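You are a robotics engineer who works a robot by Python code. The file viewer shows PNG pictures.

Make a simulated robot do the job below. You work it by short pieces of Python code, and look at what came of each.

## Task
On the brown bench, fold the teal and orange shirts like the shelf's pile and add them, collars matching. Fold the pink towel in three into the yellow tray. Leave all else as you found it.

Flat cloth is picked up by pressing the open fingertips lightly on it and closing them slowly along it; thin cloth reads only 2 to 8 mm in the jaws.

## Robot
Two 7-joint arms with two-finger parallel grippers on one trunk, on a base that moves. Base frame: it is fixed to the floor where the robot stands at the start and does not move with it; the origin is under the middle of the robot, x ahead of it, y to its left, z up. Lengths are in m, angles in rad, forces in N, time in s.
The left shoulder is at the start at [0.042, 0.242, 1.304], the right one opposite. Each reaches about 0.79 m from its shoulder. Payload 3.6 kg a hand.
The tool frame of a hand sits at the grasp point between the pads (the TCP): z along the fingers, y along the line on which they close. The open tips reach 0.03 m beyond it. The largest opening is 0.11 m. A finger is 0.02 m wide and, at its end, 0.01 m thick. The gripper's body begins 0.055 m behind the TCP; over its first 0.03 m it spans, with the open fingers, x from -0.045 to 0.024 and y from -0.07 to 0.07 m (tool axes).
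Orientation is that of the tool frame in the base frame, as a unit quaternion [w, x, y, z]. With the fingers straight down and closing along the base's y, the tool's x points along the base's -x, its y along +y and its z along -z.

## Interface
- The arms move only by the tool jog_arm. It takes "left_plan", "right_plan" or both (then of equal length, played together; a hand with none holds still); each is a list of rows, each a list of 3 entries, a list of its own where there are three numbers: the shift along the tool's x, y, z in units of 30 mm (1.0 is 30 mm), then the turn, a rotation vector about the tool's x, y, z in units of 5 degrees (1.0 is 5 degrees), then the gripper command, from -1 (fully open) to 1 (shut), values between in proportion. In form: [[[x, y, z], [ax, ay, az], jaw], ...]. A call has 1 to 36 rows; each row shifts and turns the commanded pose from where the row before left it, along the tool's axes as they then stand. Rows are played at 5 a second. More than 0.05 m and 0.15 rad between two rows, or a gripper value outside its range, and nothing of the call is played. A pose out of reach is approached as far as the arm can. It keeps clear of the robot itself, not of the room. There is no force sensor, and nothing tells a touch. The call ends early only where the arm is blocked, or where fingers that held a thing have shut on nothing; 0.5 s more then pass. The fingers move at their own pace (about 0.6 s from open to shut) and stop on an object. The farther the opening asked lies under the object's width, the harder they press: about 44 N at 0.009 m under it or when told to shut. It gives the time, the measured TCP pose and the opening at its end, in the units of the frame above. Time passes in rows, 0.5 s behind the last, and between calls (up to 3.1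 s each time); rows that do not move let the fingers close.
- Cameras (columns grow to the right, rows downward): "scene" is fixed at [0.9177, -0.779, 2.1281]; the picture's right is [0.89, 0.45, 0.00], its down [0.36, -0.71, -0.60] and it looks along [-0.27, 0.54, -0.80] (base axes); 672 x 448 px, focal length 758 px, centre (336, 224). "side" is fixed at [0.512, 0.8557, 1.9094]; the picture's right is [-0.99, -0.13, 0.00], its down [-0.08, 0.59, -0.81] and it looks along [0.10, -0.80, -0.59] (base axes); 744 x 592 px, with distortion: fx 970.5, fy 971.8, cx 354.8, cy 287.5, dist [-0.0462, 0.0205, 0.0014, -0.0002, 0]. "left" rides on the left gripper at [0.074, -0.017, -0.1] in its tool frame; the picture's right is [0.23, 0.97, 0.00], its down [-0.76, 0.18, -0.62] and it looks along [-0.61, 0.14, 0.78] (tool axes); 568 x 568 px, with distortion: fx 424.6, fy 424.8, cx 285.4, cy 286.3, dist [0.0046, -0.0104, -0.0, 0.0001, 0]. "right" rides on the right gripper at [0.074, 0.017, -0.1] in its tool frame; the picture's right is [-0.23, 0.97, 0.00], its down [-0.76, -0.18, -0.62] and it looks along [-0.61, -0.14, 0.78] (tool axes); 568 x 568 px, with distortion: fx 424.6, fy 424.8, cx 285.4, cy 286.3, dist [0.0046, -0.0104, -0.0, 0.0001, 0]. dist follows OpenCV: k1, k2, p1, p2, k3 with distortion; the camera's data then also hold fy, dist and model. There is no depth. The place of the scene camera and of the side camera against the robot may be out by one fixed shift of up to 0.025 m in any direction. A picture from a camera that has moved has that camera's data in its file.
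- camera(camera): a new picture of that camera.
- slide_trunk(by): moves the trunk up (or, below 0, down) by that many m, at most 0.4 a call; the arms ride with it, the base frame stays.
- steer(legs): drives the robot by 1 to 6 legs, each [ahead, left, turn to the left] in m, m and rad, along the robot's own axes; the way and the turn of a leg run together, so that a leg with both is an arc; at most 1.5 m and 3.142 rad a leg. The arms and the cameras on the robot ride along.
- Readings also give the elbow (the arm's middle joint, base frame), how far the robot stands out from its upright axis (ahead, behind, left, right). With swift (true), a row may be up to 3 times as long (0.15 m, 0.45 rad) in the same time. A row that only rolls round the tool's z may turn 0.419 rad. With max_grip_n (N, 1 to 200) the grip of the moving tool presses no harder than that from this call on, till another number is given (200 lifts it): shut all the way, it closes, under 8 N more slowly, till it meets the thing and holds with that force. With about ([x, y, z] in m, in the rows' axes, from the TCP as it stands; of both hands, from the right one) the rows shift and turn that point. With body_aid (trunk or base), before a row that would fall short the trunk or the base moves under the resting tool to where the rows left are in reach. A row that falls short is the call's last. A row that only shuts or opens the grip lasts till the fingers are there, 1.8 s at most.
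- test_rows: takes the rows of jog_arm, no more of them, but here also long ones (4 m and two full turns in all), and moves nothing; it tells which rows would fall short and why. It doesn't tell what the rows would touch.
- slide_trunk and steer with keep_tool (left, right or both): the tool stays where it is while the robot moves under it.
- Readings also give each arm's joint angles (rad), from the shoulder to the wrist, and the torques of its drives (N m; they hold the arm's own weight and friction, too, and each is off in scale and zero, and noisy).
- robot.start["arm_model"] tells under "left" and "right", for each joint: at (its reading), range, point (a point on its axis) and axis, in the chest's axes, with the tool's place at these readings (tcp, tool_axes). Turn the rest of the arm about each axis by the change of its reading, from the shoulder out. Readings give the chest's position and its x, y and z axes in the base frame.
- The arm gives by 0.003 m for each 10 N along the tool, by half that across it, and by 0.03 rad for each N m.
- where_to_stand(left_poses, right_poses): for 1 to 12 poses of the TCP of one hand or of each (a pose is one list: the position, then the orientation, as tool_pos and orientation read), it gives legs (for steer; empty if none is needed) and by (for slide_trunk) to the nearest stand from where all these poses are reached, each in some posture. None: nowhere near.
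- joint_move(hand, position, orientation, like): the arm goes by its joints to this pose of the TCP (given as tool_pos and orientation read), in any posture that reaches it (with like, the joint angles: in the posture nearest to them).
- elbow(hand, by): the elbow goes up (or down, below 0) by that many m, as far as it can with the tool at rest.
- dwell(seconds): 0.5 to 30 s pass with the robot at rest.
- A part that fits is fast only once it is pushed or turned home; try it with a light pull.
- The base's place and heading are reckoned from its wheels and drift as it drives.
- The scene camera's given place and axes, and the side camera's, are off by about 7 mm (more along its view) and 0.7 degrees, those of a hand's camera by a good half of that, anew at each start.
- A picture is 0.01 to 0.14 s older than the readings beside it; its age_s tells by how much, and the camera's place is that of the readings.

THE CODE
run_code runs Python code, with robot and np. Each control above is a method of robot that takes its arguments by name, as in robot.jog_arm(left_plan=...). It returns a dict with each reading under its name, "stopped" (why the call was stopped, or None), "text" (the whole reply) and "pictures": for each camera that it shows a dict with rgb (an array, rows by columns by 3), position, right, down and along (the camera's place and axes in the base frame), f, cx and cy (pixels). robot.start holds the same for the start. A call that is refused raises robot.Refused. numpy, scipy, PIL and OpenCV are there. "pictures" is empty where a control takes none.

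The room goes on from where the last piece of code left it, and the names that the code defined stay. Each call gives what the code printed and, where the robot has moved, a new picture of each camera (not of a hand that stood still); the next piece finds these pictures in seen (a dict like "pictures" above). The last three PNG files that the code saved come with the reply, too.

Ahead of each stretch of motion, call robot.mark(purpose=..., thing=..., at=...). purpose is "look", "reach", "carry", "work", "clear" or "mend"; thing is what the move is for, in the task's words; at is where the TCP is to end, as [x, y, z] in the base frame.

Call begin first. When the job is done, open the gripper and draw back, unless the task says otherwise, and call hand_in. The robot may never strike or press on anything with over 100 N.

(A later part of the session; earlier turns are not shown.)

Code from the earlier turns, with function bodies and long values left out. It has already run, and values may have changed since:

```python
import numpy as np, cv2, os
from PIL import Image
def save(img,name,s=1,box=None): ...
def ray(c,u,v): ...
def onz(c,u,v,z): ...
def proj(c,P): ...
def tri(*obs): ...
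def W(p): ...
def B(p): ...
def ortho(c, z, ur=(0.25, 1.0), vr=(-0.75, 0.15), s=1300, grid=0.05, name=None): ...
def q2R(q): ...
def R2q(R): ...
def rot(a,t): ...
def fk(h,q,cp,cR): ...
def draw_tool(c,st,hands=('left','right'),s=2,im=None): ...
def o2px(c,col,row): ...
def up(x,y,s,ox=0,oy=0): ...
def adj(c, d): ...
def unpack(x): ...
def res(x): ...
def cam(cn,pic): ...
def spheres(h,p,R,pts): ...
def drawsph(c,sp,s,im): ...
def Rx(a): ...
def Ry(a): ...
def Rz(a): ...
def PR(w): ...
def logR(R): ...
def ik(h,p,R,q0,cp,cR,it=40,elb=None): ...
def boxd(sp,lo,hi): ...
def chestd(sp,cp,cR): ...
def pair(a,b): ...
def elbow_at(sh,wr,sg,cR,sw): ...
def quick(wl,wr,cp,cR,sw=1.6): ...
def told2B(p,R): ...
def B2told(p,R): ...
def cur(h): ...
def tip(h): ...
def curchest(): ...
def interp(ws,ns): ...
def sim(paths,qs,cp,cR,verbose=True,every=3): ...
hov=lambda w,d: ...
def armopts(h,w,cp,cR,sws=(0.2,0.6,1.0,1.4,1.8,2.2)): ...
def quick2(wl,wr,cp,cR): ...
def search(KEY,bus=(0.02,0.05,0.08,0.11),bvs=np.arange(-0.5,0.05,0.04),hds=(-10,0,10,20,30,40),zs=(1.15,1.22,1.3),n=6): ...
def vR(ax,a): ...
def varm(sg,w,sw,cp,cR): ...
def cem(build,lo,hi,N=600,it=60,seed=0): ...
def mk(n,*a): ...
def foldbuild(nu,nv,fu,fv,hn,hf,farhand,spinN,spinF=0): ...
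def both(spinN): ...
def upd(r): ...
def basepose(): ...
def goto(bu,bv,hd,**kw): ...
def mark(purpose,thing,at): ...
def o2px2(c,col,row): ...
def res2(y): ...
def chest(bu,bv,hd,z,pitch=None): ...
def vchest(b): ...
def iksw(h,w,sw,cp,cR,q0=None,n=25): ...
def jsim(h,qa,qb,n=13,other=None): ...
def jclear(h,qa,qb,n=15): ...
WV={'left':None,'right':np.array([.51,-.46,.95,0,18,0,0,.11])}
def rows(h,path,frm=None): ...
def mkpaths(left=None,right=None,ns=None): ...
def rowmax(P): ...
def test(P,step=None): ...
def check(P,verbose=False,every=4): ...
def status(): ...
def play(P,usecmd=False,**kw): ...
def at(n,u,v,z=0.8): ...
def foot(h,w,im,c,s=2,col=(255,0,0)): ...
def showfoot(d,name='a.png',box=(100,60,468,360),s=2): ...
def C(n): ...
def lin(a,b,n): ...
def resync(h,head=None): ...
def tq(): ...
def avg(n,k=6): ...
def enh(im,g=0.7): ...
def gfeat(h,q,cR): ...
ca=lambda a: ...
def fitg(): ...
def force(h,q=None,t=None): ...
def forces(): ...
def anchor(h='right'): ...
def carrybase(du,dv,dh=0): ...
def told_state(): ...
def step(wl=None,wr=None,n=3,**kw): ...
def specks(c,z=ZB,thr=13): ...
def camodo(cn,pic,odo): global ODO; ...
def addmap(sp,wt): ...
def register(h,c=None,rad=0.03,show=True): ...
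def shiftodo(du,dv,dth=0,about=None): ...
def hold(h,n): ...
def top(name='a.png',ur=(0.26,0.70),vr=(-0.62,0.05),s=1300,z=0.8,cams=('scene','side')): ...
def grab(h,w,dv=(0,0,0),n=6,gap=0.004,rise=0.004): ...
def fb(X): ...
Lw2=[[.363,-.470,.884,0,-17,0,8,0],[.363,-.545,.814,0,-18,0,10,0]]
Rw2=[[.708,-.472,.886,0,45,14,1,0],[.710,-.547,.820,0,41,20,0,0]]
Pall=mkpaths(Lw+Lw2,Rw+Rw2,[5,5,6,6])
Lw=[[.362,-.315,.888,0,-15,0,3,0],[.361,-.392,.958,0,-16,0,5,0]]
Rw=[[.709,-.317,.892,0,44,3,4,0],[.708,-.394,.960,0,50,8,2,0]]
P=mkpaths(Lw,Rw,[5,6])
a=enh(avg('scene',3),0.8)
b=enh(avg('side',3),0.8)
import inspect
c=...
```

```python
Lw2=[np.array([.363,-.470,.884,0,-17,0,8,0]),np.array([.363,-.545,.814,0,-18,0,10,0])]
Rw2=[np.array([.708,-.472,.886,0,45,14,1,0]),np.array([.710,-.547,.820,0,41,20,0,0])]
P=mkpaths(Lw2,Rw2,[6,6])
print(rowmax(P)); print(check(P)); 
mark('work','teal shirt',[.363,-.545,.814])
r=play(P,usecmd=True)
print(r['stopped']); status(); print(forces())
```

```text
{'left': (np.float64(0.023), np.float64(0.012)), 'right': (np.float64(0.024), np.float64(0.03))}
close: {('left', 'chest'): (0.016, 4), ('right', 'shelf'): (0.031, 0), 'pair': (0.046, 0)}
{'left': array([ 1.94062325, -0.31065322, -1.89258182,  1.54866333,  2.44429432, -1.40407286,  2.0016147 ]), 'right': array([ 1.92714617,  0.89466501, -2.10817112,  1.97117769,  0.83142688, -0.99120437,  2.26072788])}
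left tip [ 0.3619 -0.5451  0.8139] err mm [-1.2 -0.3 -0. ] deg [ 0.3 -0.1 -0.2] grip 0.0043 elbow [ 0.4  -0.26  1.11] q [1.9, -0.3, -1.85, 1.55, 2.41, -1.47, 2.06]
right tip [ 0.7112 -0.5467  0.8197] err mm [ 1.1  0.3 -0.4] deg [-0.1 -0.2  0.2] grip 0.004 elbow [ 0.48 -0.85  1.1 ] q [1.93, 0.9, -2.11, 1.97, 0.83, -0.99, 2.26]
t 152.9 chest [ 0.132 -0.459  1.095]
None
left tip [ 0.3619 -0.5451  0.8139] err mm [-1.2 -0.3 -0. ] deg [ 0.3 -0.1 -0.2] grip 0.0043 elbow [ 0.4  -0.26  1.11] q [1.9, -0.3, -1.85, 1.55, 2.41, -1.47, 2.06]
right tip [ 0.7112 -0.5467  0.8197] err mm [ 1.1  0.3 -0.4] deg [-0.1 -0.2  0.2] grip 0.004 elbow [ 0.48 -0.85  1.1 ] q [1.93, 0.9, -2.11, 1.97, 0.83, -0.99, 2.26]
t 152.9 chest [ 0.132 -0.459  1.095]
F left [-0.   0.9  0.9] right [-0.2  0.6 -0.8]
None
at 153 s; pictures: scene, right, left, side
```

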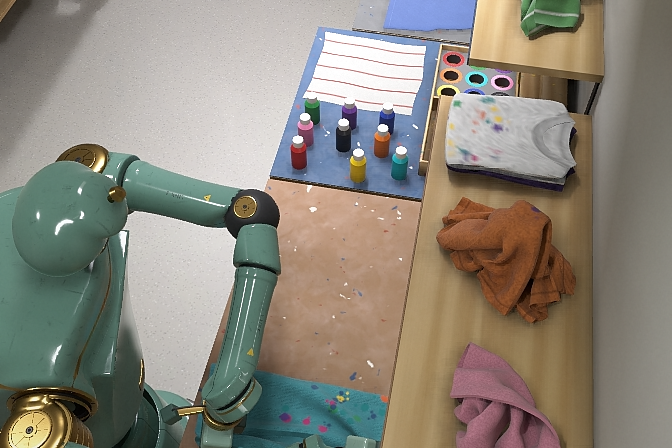

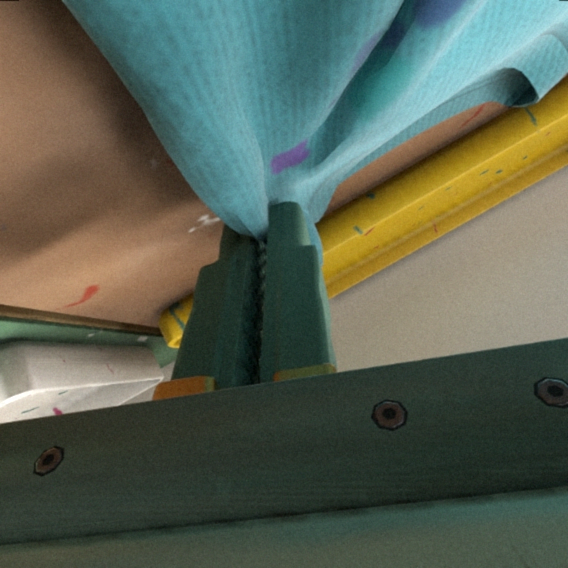

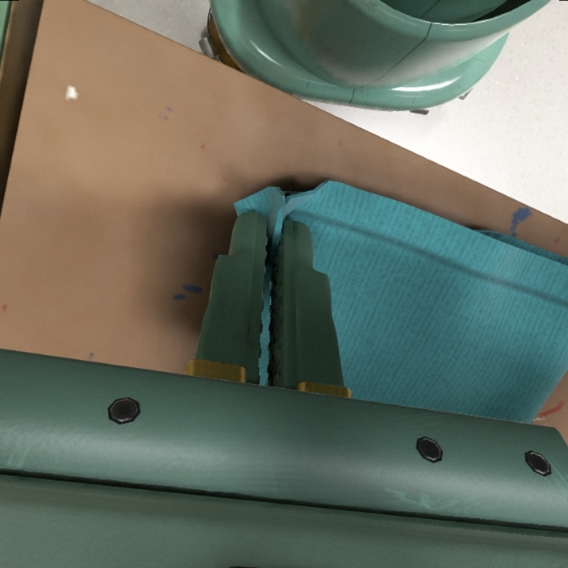

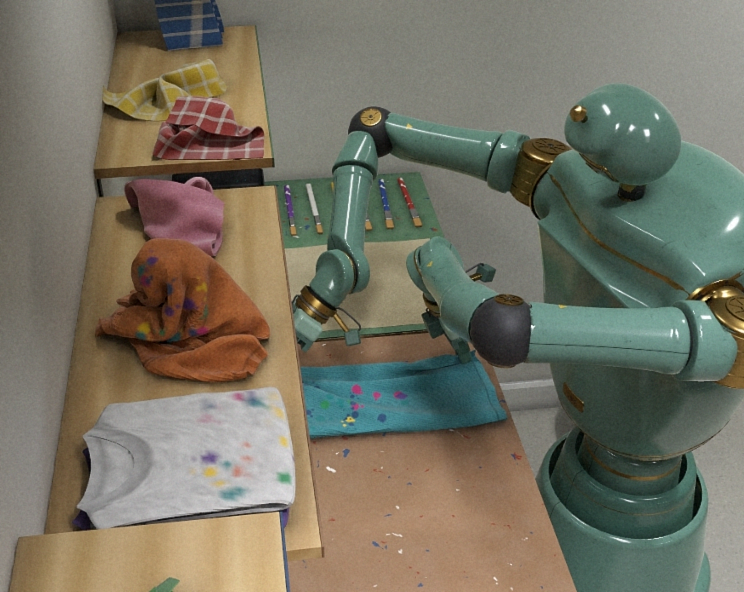

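```python
top('a.png',(0.28,0.72),(-0.66,-0.30),1800,0.805)
```

```text
at 153 s; pictures: a.png
```

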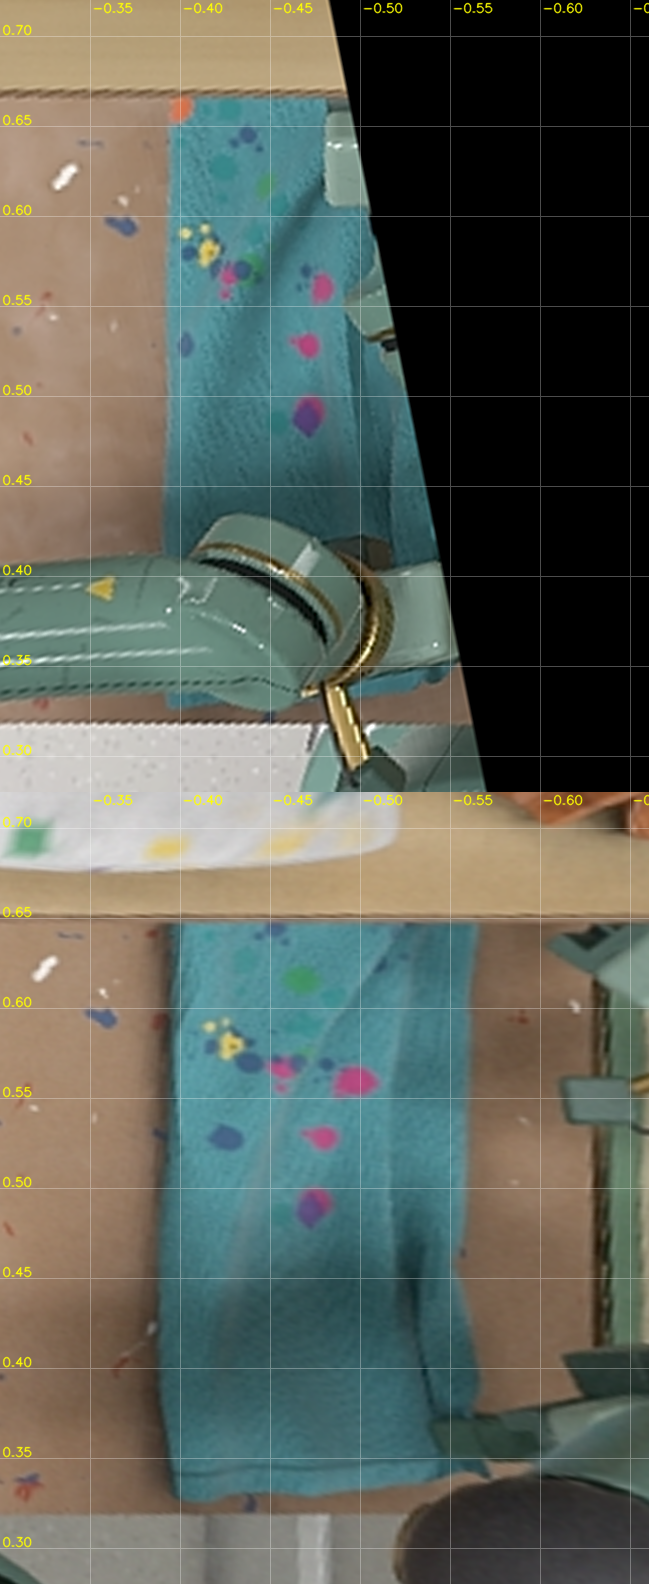

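```python
wl=np.array([.361,-.556,.809,0,-18,0,10,0]);wr=np.array([.713,-.560,.813,0,40,20,0,0])
r=step(wl,wr,3);status();forces()
top('a.png',(0.28,0.72),(-0.66,-0.30),1600,0.805)
```

```text
left tip [ 0.3597 -0.5562  0.8092] err mm [-1.4 -0.5  0.3] deg [ 0.4 -0.1 -0.3] grip 0.0043 elbow [ 0.4  -0.27  1.1 ] q [1.86, -0.33, -1.84, 1.52, 2.39, -1.49, 2.07]
right tip [ 0.7143 -0.5601  0.8136] err mm [ 1.2 -0.1  0.5] deg [ 0.2 -0.3 -0.2] grip 0.004 elbow [ 0.47 -0.86  1.1 ] q [1.92, 0.92, -2.12, 1.95, 0.82, -0.94, 2.21]
t 154.0 chest [ 0.131 -0.459  1.097]
F left [0.4 1.3 1.8] right [ 0.4  0.8 -0.9]
at 154 s; pictures: scene, right, left, side, a.png
```

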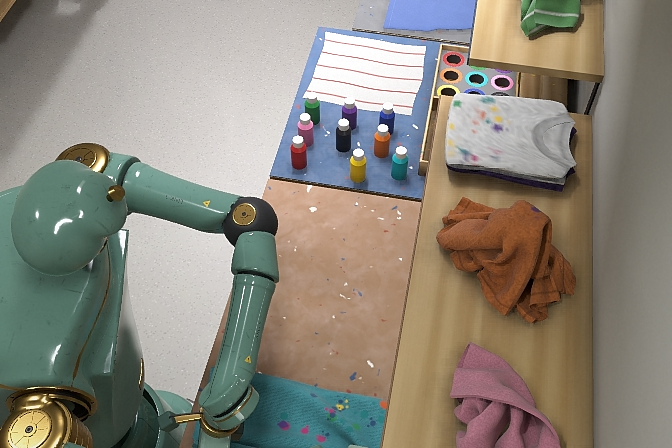

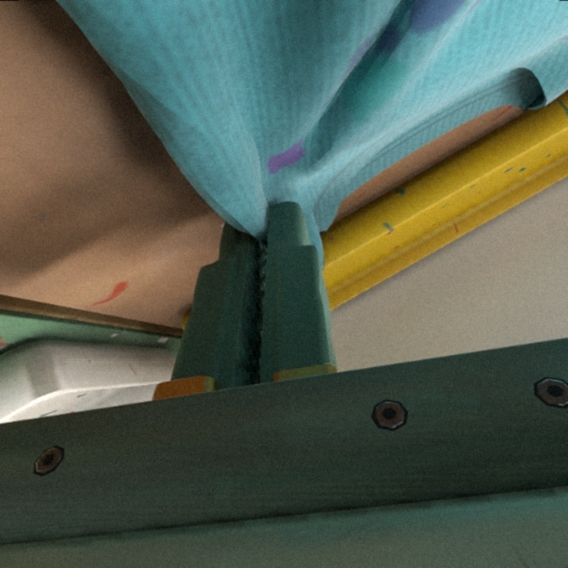

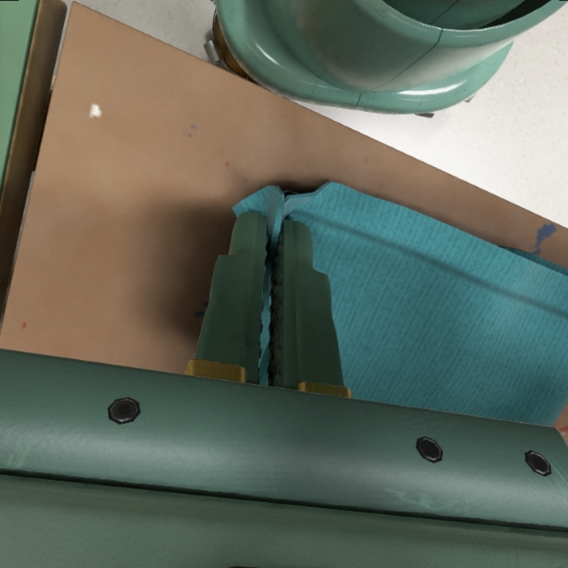

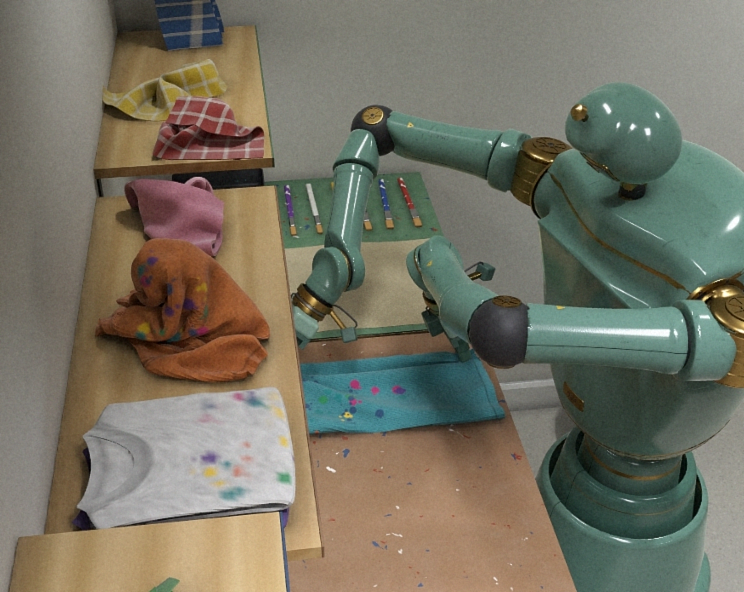

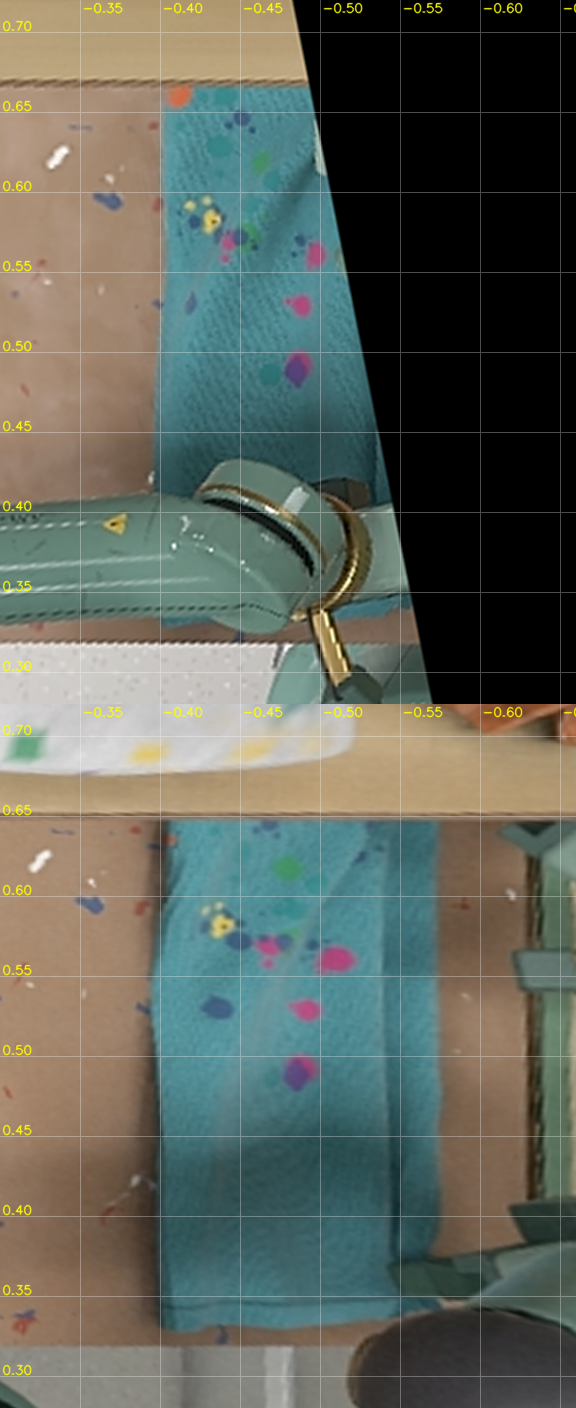

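```python
A=np.array
for leanL,leanR,tl,hdL,hdR in [(-5,15,10,0,0),(-10,20,15,0,0),(-15,15,20,0,0),(0,10,0,0,0)]:
    Lw=[A([.361,-.560,.811,0,-18,0,10,.028]),A([.368,-.562,.850,-8,-15,0,8,.032]),A([.47,-.46,.885,-55,0,leanL/2,3,.045]),A([.555,-.412,.84,-90,tl,leanL,hdL,.05]),A([.555,-.412,.805,-90,tl,leanL,hdL,.05]),A([.555,-.412,1.04,-90,tl+10,leanL,hdL,0])]
    Rw=[A([.712,-.564,.815,0,40,20,0,.028]),A([.69,-.577,.850,6,38,20,0,.032]),A([.62,-.58,.875,50,25,leanR,0,.045]),A([.555,-.560,.84,90,tl,leanR,hdR,.05]),A([.555,-.560,.805,90,tl,leanR,hdR,.05]),A([.555,-.560,1.04,90,tl+10,leanR,hdR,0])]
    P=mkpaths(Lw,Rw,[3,3,7,7,3,8]);print(leanL,leanR,tl,rowmax(P));q=check(P,True,5)
```

```text
-5 15 10 {'left': (np.float64(0.043), np.float64(0.155)), 'right': (np.float64(0.043), np.float64(0.144))}
0  l q[ 1.9 -0.3 -1.8  1.5  2.4 -1.5  2.1] e0.000 el[ 0.4  -0.27  1.1 ] d0.48 r q[ 1.9  0.9 -2.1  2.   0.8 -0.9  2.2] e0.000 el[ 0.47 -0.86  1.1 ] d0.38
5  l q[ 1.9 -0.3 -1.8  1.5  2.4 -1.6  2. ] e0.000 el[ 0.39 -0.27  1.12] d0.48 r q[ 2.1  1.  -2.2  2.1  1.  -1.   2. ] e0.000 el[ 0.45 -0.88  1.13] d0.35
10  l q[ 1.9 -0.1 -1.6  1.6  2.3 -1.8  1.4] e0.000 el[ 0.4  -0.2   1.12] d0.45 r q[ 2.3  1.  -2.3  2.2  1.3 -1.   1.4] e0.000 el[ 0.44 -0.89  1.16] d0.33
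15  l q[ 1.7  0.1 -1.5  1.6  2.  -1.9  0.6] e0.000 el[ 0.39 -0.15  1.07] d0.45 r q[ 2.4  1.  -2.4  2.2  1.6 -1.   0.6] e0.000 el[ 0.44 -0.88  1.18] d0.31
20  l q[ 1.5  0.1 -1.4  1.6  1.8 -1.9  0.2] e0.000 el[ 0.38 -0.14  1.02] d0.47 r q[ 2.3  0.9 -2.3  2.2  1.6 -1.   0.3] e0.000 el[ 0.46 -0.87  1.17] d0.32
25  l q[ 1.7  0.1 -1.4  1.6  1.9 -1.9  0.3] e0.000 el[ 0.38 -0.13  1.05] d0.45 r q[ 2.4  1.  -2.3  2.3  1.7 -1.1  0.3] e0.000 el[ 0.44 -0.88  1.19] d0.30
30  l q[ 2.   0.1 -1.3  1.6  2.2 -2.1  0.4] e0.000 el[ 0.38 -0.14  1.16] d0.46 r q[ 2.8  0.9 -2.2  2.2  2.2 -1.3  0.3] e0.000 el[ 0.39 -0.89  1.26] d0.31
close: {('left', 'chest'): (0.028, 7), 'pair': (0.056, 11)}
-10 20 15 {'left': (np.float64(0.043), np.float64(0.156)), 'right': (np.float64(0.043), np.float64(0.136))}
0  l q[ 1.9 -0.3 -1.8  1.5  2.4 -1.5  2.1] e0.000 el[ 0.4  -0.27  1.1 ] d0.48 r q[ 1.9  0.9 -2.1  2.   0.8 -0.9  2.2] e0.000 el[ 0.47 -0.86  1.1 ] d0.38
5  l q[ 1.9 -0.3 -1.8  1.5  2.4 -1.6  2. ] e0.000 el[ 0.39 -0.27  1.12] d0.48 r q[ 2.1  1.  -2.2  2.1  1.  -1.   2. ] e0.000 el[ 0.45 -0.88  1.13] d0.35
10  l q[ 1.9 -0.1 -1.6  1.7  2.3 -1.8  1.4] e0.000 el[ 0.4  -0.19  1.11] d0.45 r q[ 2.3  1.1 -2.3  2.2  1.3 -1.   1.3] e0.000 el[ 0.44 -0.9   1.16] d0.33
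15  l q[ 1.7  0.1 -1.4  1.7  1.9 -1.9  0.6] e0.000 el[ 0.38 -0.13  1.06] d0.44 r q[ 2.4  1.1 -2.4  2.3  1.5 -1.   0.6] e0.000 el[ 0.43 -0.9   1.17] d0.30
20  l q[ 1.5  0.2 -1.4  1.7  1.6 -1.8  0.2] e0.000 el[ 0.37 -0.12  1.  ] d0.44 r q[ 2.3  1.  -2.4  2.3  1.4 -0.9  0.4] e0.000 el[ 0.45 -0.89  1.16] d0.30
25  l q[ 1.6  0.2 -1.4  1.8  1.7 -1.8  0.3] e0.000 el[ 0.37 -0.11  1.03] d0.43 r q[ 2.4  1.  -2.4  2.4  1.5 -1.   0.4] e0.000 el[ 0.43 -0.9   1.18] d0.28
30  l q[ 1.9  0.2 -1.3  1.7  2.  -2.   0.4] e0.000 el[ 0.38 -0.12  1.14] d0.43 r q[ 2.9  1.  -2.2  2.3  2.1 -1.3  0.4] e0.000 el[ 0.38 -0.91  1.24] d0.29
close: {('left', 'chest'): (0.028, 7), 'pair': (0.064, 6)}
-15 15 20 {'left': (np.float64(0.043), np.float64(0.158)), 'right': (np.float64(0.043), np.float64(0.144))}
0  l q[ 1.9 -0.3 -1.8  1.5  2.4 -1.5  2.1] e0.000 el[ 0.4  -0.27  1.1 ] d0.48 r q[ 1.9  0.9 -2.1  2.   0.8 -0.9  2.2] e0.000 el[ 0.47 -0.86  1.1 ] d0.38
5  l q[ 1.9 -0.3 -1.8  1.5  2.4 -1.6  2. ] e0.000 el[ 0.39 -0.27  1.12] d0.48 r q[ 2.1  1.  -2.2  2.1  1.  -1.   2. ] e0.000 el[ 0.45 -0.88  1.13] d0.35
10  l q[ 1.9 -0.1 -1.6  1.7  2.2 -1.8  1.4] e0.000 el[ 0.4  -0.19  1.11] d0.45 r q[ 2.3  1.  -2.3  2.2  1.4 -1.   1.3] e0.000 el[ 0.44 -0.89  1.17] d0.33
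15  l q[ 1.7  0.2 -1.4  1.8  1.9 -1.8  0.6] e0.000 el[ 0.38 -0.12  1.05] d0.43 r q[ 2.4  1.  -2.4  2.3  1.4 -1.1  0.8] e0.000 el[ 0.44 -0.88  1.18] d0.30
20  l q[ 1.5  0.2 -1.4  1.8  1.5 -1.6  0.2] e0.000 el[ 0.36 -0.1   0.99] d0.42 r q[ 2.3  0.9 -2.4  2.4  1.3 -1.   0.6] e0.000 el[ 0.46 -0.87  1.16] d0.28
25  l q[ 1.6  0.2 -1.4  1.9  1.6 -1.7  0.3] e0.000 el[ 0.36 -0.1   1.02] d0.41 r q[ 2.4  1.  -2.4  2.4  1.4 -1.1  0.6] e0.000 el[ 0.44 -0.88  1.19] d0.27
30  l q[ 1.9  0.2 -1.2  1.9  1.9 -1.9  0.4] e0.000 el[ 0.37 -0.1   1.13] d0.41 r q[ 2.9  0.9 -2.2  2.4  2.  -1.3  0.5] e0.000 el[ 0.38 -0.89  1.26] d0.28
close: {('left', 'chest'): (0.028, 6), 'pair': (0.063, 11)}
0 10 0 {'left': (np.float64(0.043), np.float64(0.156)), 'right': (np.float64(0.043), np.float64(0.156))}
0  l q[ 1.9 -0.3 -1.8  1.5  2.4 -1.5  2.1] e0.000 el[ 0.4  -0.27  1.1 ] d0.48 r q[ 1.9  0.9 -2.1  2.   0.8 -0.9  2.2] e0.000 el[ 0.47 -0.86  1.1 ] d0.38
5  l q[ 1.9 -0.3 -1.8  1.5  2.4 -1.6  2. ] e0.000 el[ 0.39 -0.27  1.12] d0.48 r q[ 2.1  1.  -2.2  2.1  1.  -1.   2. ] e0.000 el[ 0.45 -0.88  1.13] d0.35
10  l q[ 1.9 -0.1 -1.6  1.7  2.3 -1.8  1.4] e0.000 el[ 0.4  -0.2   1.12] d0.45 r q[ 2.3  1.  -2.3  2.2  1.3 -1.1  1.4] e0.000 el[ 0.45 -0.87  1.17] d0.33
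15  l q[ 1.8 -0.  -1.5  1.5  2.2 -2.   0.6] e0.000 el[ 0.39 -0.17  1.08] d0.48 r q[ 2.4  0.9 -2.3  2.2  1.8 -1.1  0.5] e0.000 el[ 0.45 -0.86  1.19] d0.33
20  l q[ 1.6 -0.  -1.4  1.3  2.  -2.   0.2] e0.000 el[ 0.39 -0.18  1.03] d0.51 r q[ 2.2  0.9 -2.3  2.1  2.  -1.1  0.1] e0.000 el[ 0.47 -0.85  1.17] d0.36
25  l q[ 1.7 -0.  -1.4  1.4  2.1 -2.1  0.3] e0.000 el[ 0.39 -0.17  1.06] d0.50 r q[ 2.4  0.9 -2.3  2.1  2.1 -1.2  0.1] e0.000 el[ 0.46 -0.86  1.19] d0.34
30  l q[ 2.1  0.  -1.3  1.4  2.4 -2.2  0.4] e0.000 el[ 0.38 -0.17  1.17] d0.50 r q[ 2.8  0.9 -2.2  2.1  2.5 -1.5  0.2] e0.000 el[ 0.41 -0.87  1.26] d0.36
close: {('left', 'chest'): (0.026, 7), 'pair': (0.044, 13)}
at 154 s; pictures: none, as the robot has not moved
```

```python
Lw=[A([.361,-.560,.811,0,-18,0,10,.028]),A([.370,-.562,.850,-8,-16,0,8,.032]),A([.47,-.46,.880,-52,-6,-6,3,.045]),A([.555,-.408,.85,-90,0,-8,0,.05])]
Rw=[A([.712,-.564,.815,0,40,20,0,.028]),A([.69,-.577,.850,6,37,20,0,.032]),A([.62,-.585,.875,48,18,16,0,.045]),A([.555,-.566,.85,90,0,12,0,.05])]
P=mkpaths(Lw,Rw,[4,3,8,8]);print(rowmax(P));q=check(P)
mark('clear','teal shirt',[.37,-.562,.85])
r=play({h:P[h][:7] for h in P},usecmd=True)
picrel={n:robot.camera(camera=n)['pictures'][n] for n in ('right','left')}
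mark('reach','teal shirt',[.555,-.408,.85])
r=play({h:P[h][7:] for h in P},usecmd=True)
save(np.hstack([picrel['right']['rgb'],picrel['left']['rgb']]),'b.png',1)
top('a.png',(0.28,0.72),(-0.66,-0.30),1600,0.805)
```

```text
{'left': (np.float64(0.023), np.float64(0.126)), 'right': (np.float64(0.019), np.float64(0.135))}
close: {('left', 'chest'): (0.034, 7), 'pair': (0.06, 8)}
left tip [ 0.3687 -0.5625  0.8494] err mm [-1.2 -0.5 -0.6] deg [ 0.1  0.2 -0. ] grip 0.0306 elbow [ 0.39 -0.27  1.12] q [1.92, -0.34, -1.75, 1.5, 2.45, -1.6, 1.96]
right tip [ 0.6909 -0.5767  0.8494] err mm [ 0.9  0.3 -0.6] deg [ 0.1 -0.1 -0.1] grip 0.0306 elbow [ 0.45 -0.88  1.12] q [2.07, 1.02, -2.16, 2.07, 1.01, -0.96, 1.98]
t 155.9 chest [ 0.131 -0.459  1.097]
left tip [ 0.5541 -0.4086  0.8501] err mm [-0.9 -0.7  0.1] deg [0.2 0.  0.1] grip 0.0497 elbow [ 0.38 -0.15  1.03] q [1.59, 0.07, -1.34, 1.42, 2.04, -1.98, 0.13]
right tip [ 0.5555 -0.5664  0.8496] err mm [ 0.4 -0.5 -0.4] deg [ 0.1 -0.1  0.1] grip 0.0486 elbow [ 0.46 -0.87  1.15] q [2.19, 0.97, -2.11, 2.1, 2.04, -1.25, 0.08]
t 159.6 chest [ 0.131 -0.459  1.096]
at 160 s; pictures: scene, right, left, side, b.png, a.png
```

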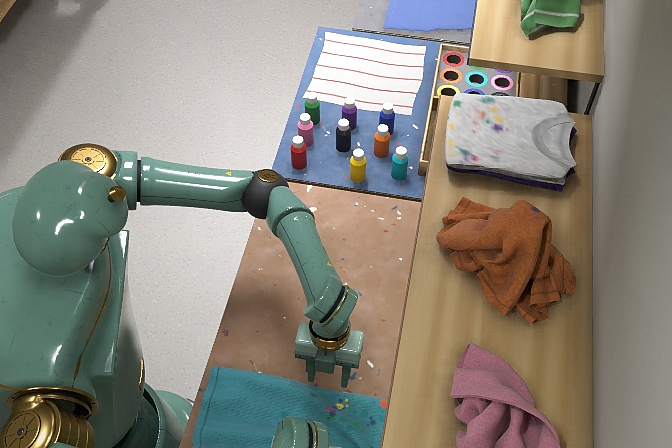

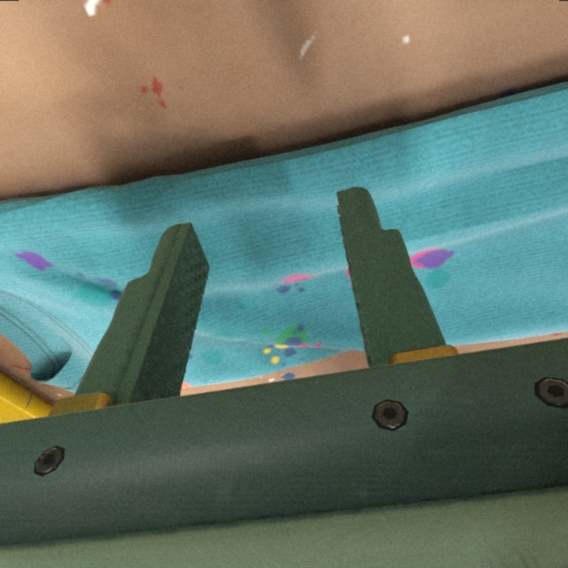

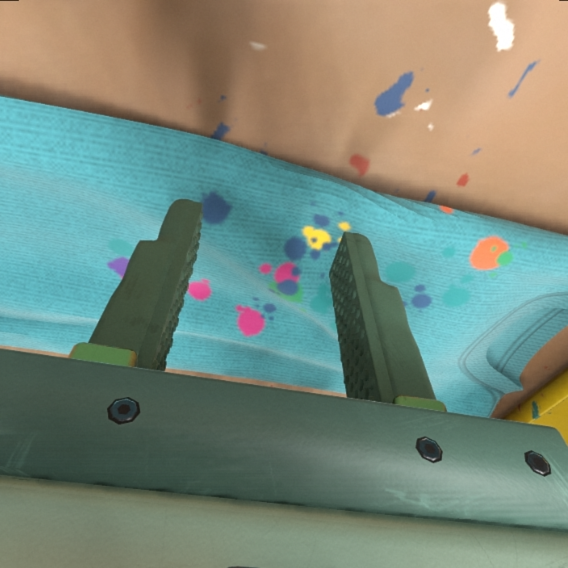

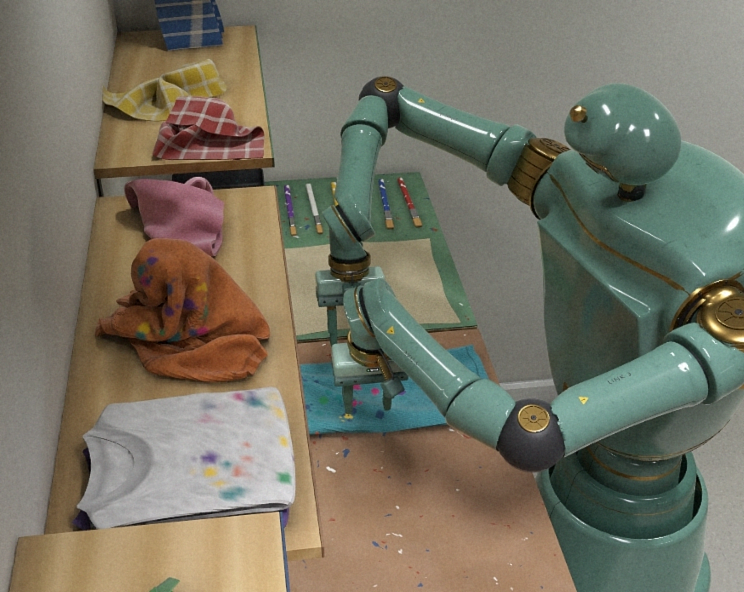

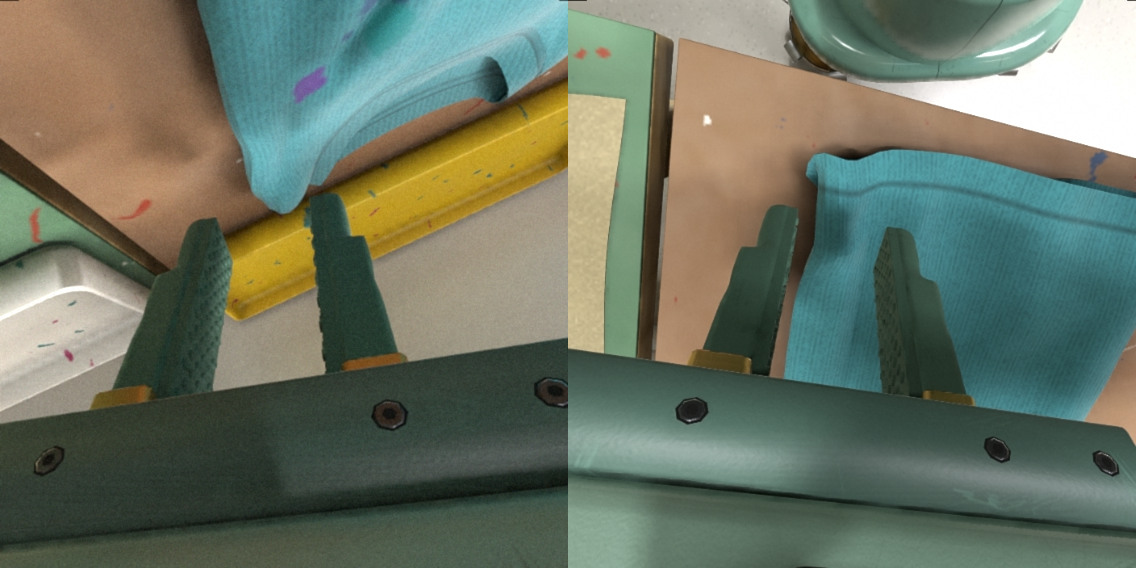

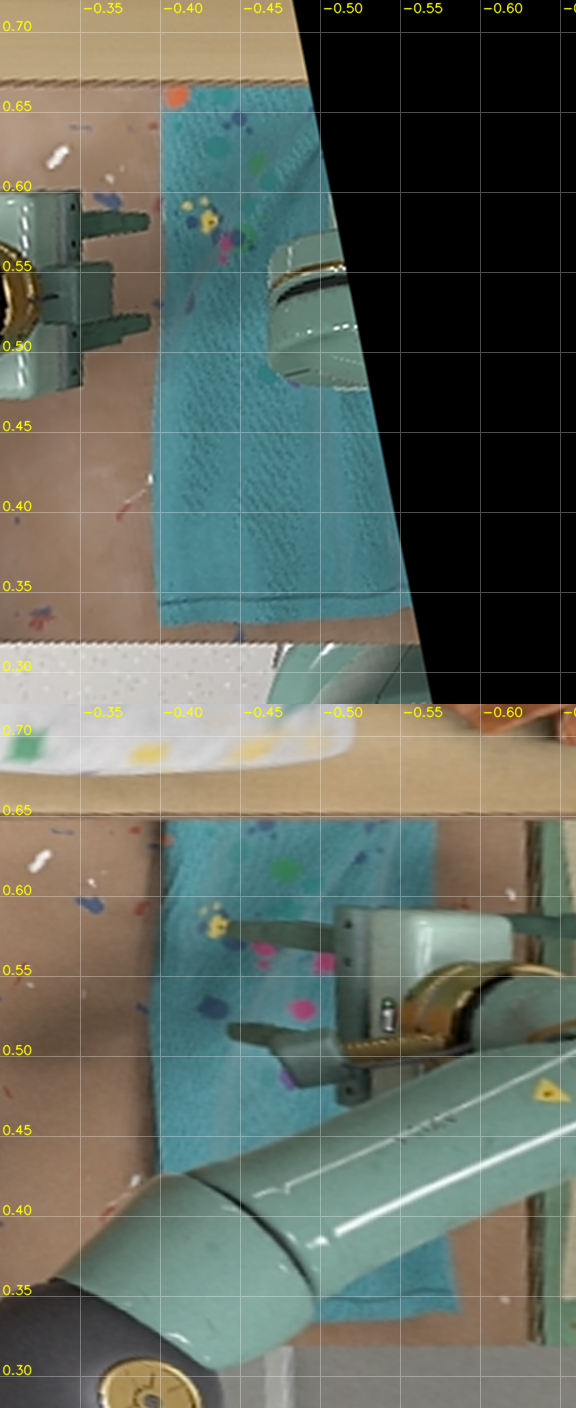

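```python
register('left');register('right')
ims=[ortho(C('left'),0.805,(0.40,0.84),(-0.63,-0.33),1500),ortho(C('right'),0.805,(0.40,0.84),(-0.63,-0.33),1500),ortho(cam('right',picrel['right']),0.805,(0.40,0.84),(-0.63,-0.33),1500)]
Image.fromarray(np.hstack(ims)).save('a.png')
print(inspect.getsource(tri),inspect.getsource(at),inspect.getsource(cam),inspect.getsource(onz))
```

```text
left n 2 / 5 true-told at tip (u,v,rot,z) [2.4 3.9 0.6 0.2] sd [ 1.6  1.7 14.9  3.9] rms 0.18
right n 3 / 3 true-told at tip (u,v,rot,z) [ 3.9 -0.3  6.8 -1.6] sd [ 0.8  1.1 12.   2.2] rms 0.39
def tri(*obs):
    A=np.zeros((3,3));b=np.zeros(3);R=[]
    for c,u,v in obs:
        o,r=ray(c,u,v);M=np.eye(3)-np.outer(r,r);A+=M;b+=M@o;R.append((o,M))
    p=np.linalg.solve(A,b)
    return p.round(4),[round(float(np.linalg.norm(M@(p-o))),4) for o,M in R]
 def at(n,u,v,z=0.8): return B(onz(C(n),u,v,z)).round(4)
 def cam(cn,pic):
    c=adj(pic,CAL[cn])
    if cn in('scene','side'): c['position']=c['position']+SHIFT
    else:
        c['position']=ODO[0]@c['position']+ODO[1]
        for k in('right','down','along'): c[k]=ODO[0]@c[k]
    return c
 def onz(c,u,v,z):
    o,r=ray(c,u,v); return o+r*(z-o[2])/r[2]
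at 160 s; pictures: a.png
```

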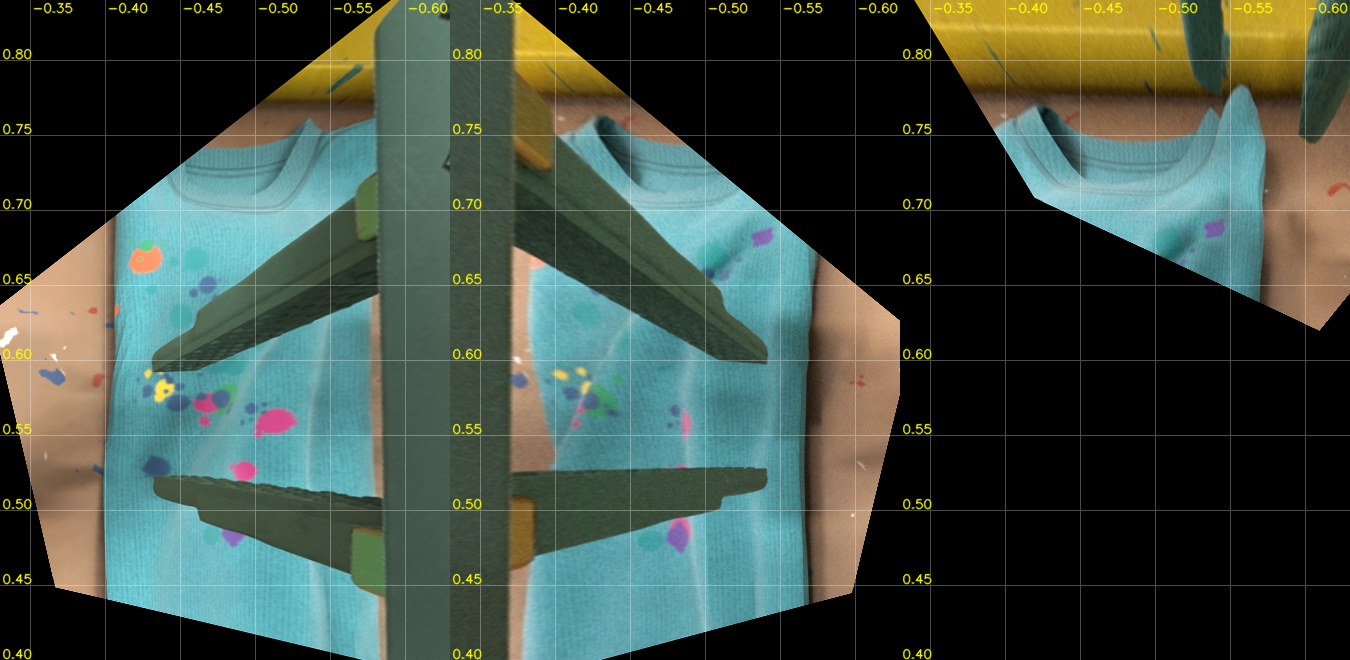

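```python
wl=A([.546,-.412,.8065,-90,0,-8,0,.06]);wr=A([.545,-.556,.8085,90,0,12,0,.06])
P=mkpaths([wl],[wr],[5]);check(P)
mark('reach','teal shirt',wl[:3])
r=play(P,usecmd=True);forces()
```

```text
close: {'pair': (0.069, 4)}
left tip [ 0.5455 -0.4122  0.8065] err mm [-0.5 -0.3 -0. ] deg [ 0.2  0.2 -0. ] grip 0.0598 elbow [ 0.38 -0.15  1.  ] q [1.49, 0.07, -1.37, 1.43, 1.92, -1.92, 0.09]
right tip [ 0.5464 -0.5565  0.8082] err mm [ 1.5 -0.5 -0.3] deg [ 0.1  0.2 -0. ] grip 0.0598 elbow [ 0.47 -0.86  1.13] q [2.09, 0.92, -2.15, 2.09, 1.9, -1.14, 0.11]
t 160.9 chest [ 0.131 -0.459  1.097]
F left [-1.8 -0.3  1. ] right [-0.3 -1.8  0.4]
at 161 s; pictures: scene, right, left, side
```

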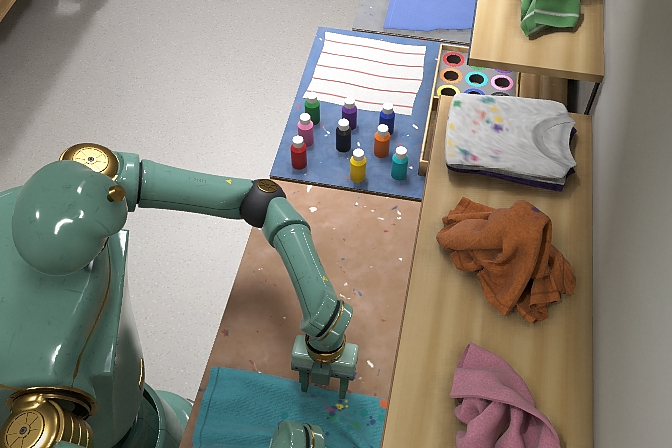

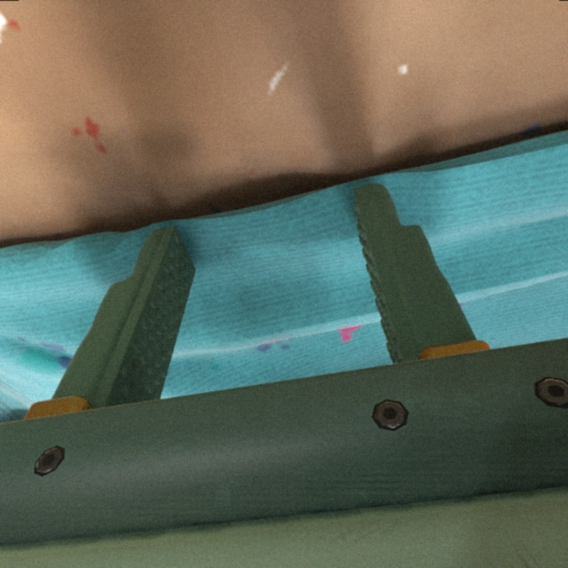

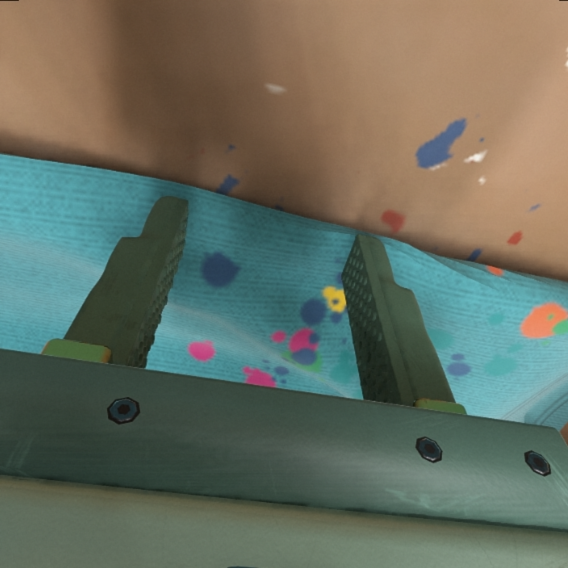

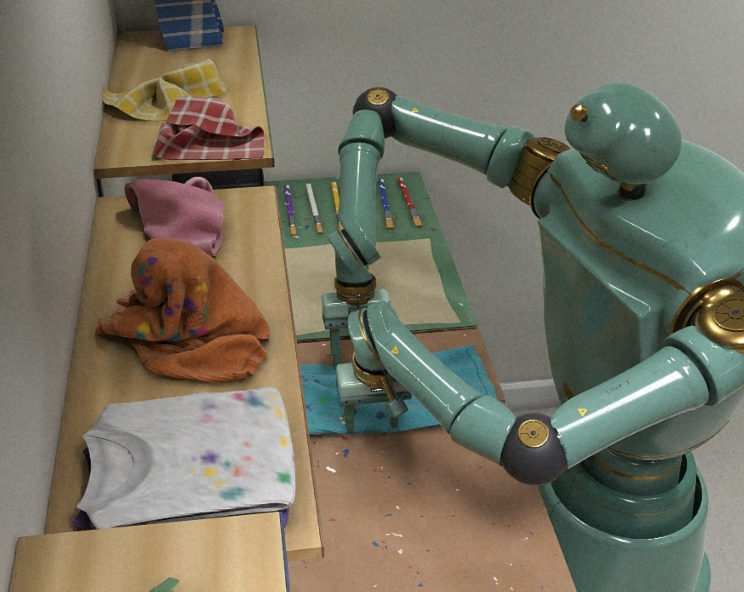

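```python
wl=A([.546,-.413,.8033,-90,0,-8,0,.06]);wr=A([.545,-.553,.8055,90,0,12,0,.06])
r=step(wl,wr,2);status();forces()
```

```text
left tip [ 0.5456 -0.4136  0.8036] err mm [-0.3 -0.6  0.3] deg [0.  0.2 0.1] grip 0.0598 elbow [ 0.38 -0.15  1.  ] q [1.49, 0.07, -1.37, 1.42, 1.91, -1.91, 0.09]
right tip [ 0.5464 -0.5529  0.8052] err mm [ 1.4  0.  -0.3] deg [ 0.1  0.1 -0. ] grip 0.0598 elbow [ 0.47 -0.86  1.13] q [2.08, 0.91, -2.15, 2.09, 1.89, -1.13, 0.12]
t 161.8 chest [ 0.131 -0.459  1.097]
F left [-1.9 -0.2  1.4] right [ 0.2 -2.4  2.3]
at 162 s; pictures: scene, right, left, side
```

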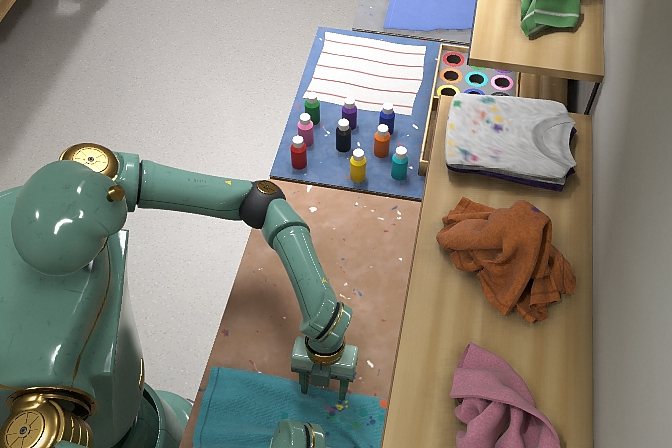

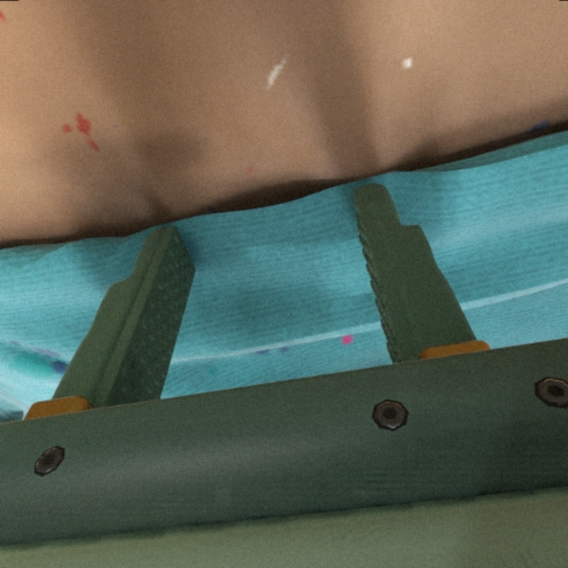

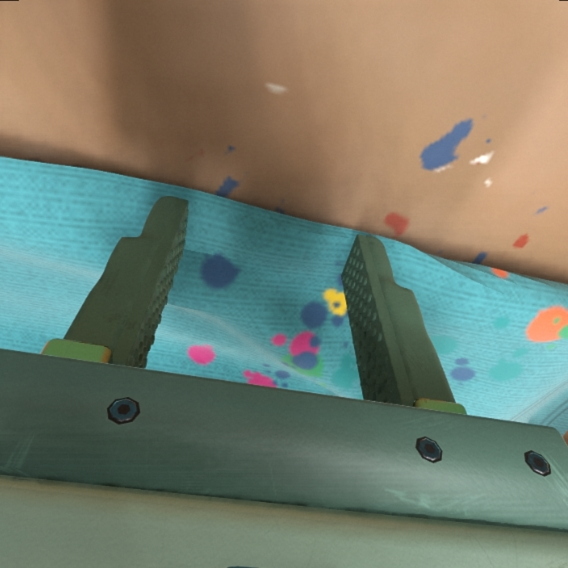

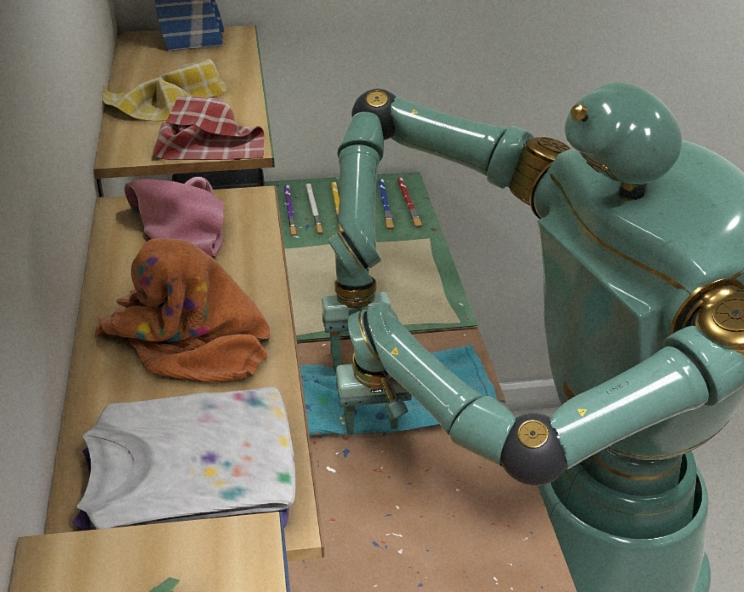

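```python
wl=A([.546,-.413,.8021,-90,0,-8,0,.06]);wr=A([.545,-.553,.8047,90,0,12,0,.06])
el=wl.copy();el[7]=.014;el[2]+=.0005;er=wr.copy();er[7]=.014;er[2]+=.0005
P={'left':np.vstack([[wl],lin(wl,el,8)]),'right':np.vstack([[wr],lin(wr,er,8)])}
mark('work','teal shirt',wl[:3])
r=play(P,usecmd=True);forces()
```

```text
left tip [ 0.5451 -0.4138  0.8029] err mm [-0.9 -0.8  0.3] deg [ 0.1  0.1 -0. ] grip 0.0122 elbow [ 0.38 -0.15  1.  ] q [1.49, 0.07, -1.37, 1.43, 1.91, -1.91, 0.09]
right tip [ 0.5464 -0.5535  0.8051] err mm [ 1.4 -0.7 -0.1] deg [ 0.3 -0.1  0.2] grip 0.0119 elbow [ 0.47 -0.86  1.13] q [2.08, 0.92, -2.14, 2.09, 1.88, -1.13, 0.12]
t 167.4 chest [ 0.131 -0.459  1.097]
F left [-0.8 -0.5  1.7] right [ 0.4 -1.  -0.2]
at 168 s; pictures: scene, right, left, side
```

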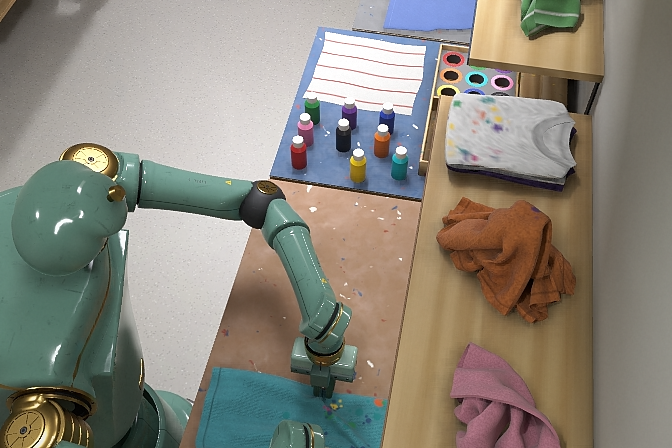

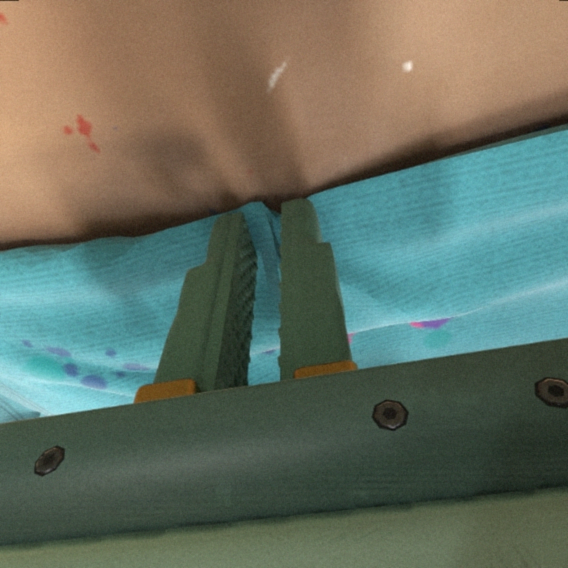

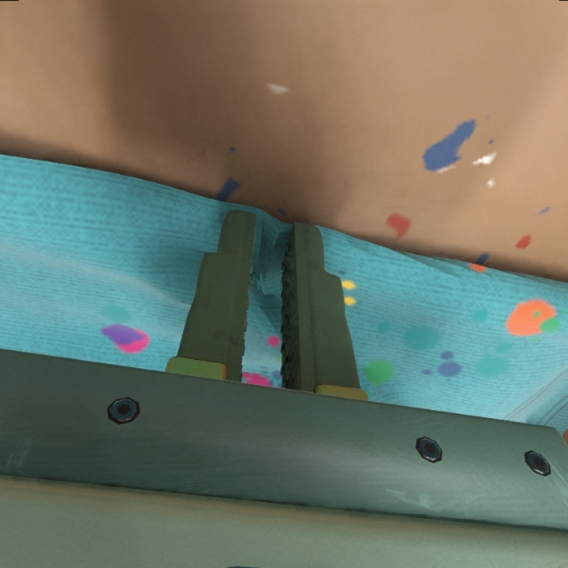

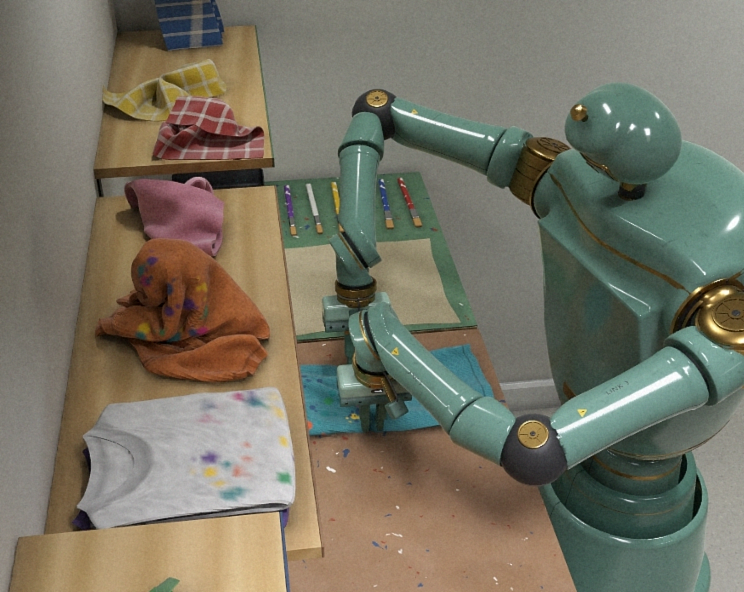

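```python
ims=[]
for h in('left','right'):
    im=enh(avg(h,4),0.8)[150:400,150:400];ims.append(cv2.resize(im,None,fx=3,fy=3,interpolation=cv2.INTER_CUBIC))
Image.fromarray(np.hstack(ims)).save('b.png')
top('a.png',(0.28,0.72),(-0.66,-0.30),1600,0.805)
```

```text
at 168 s; pictures: b.png, a.png
```

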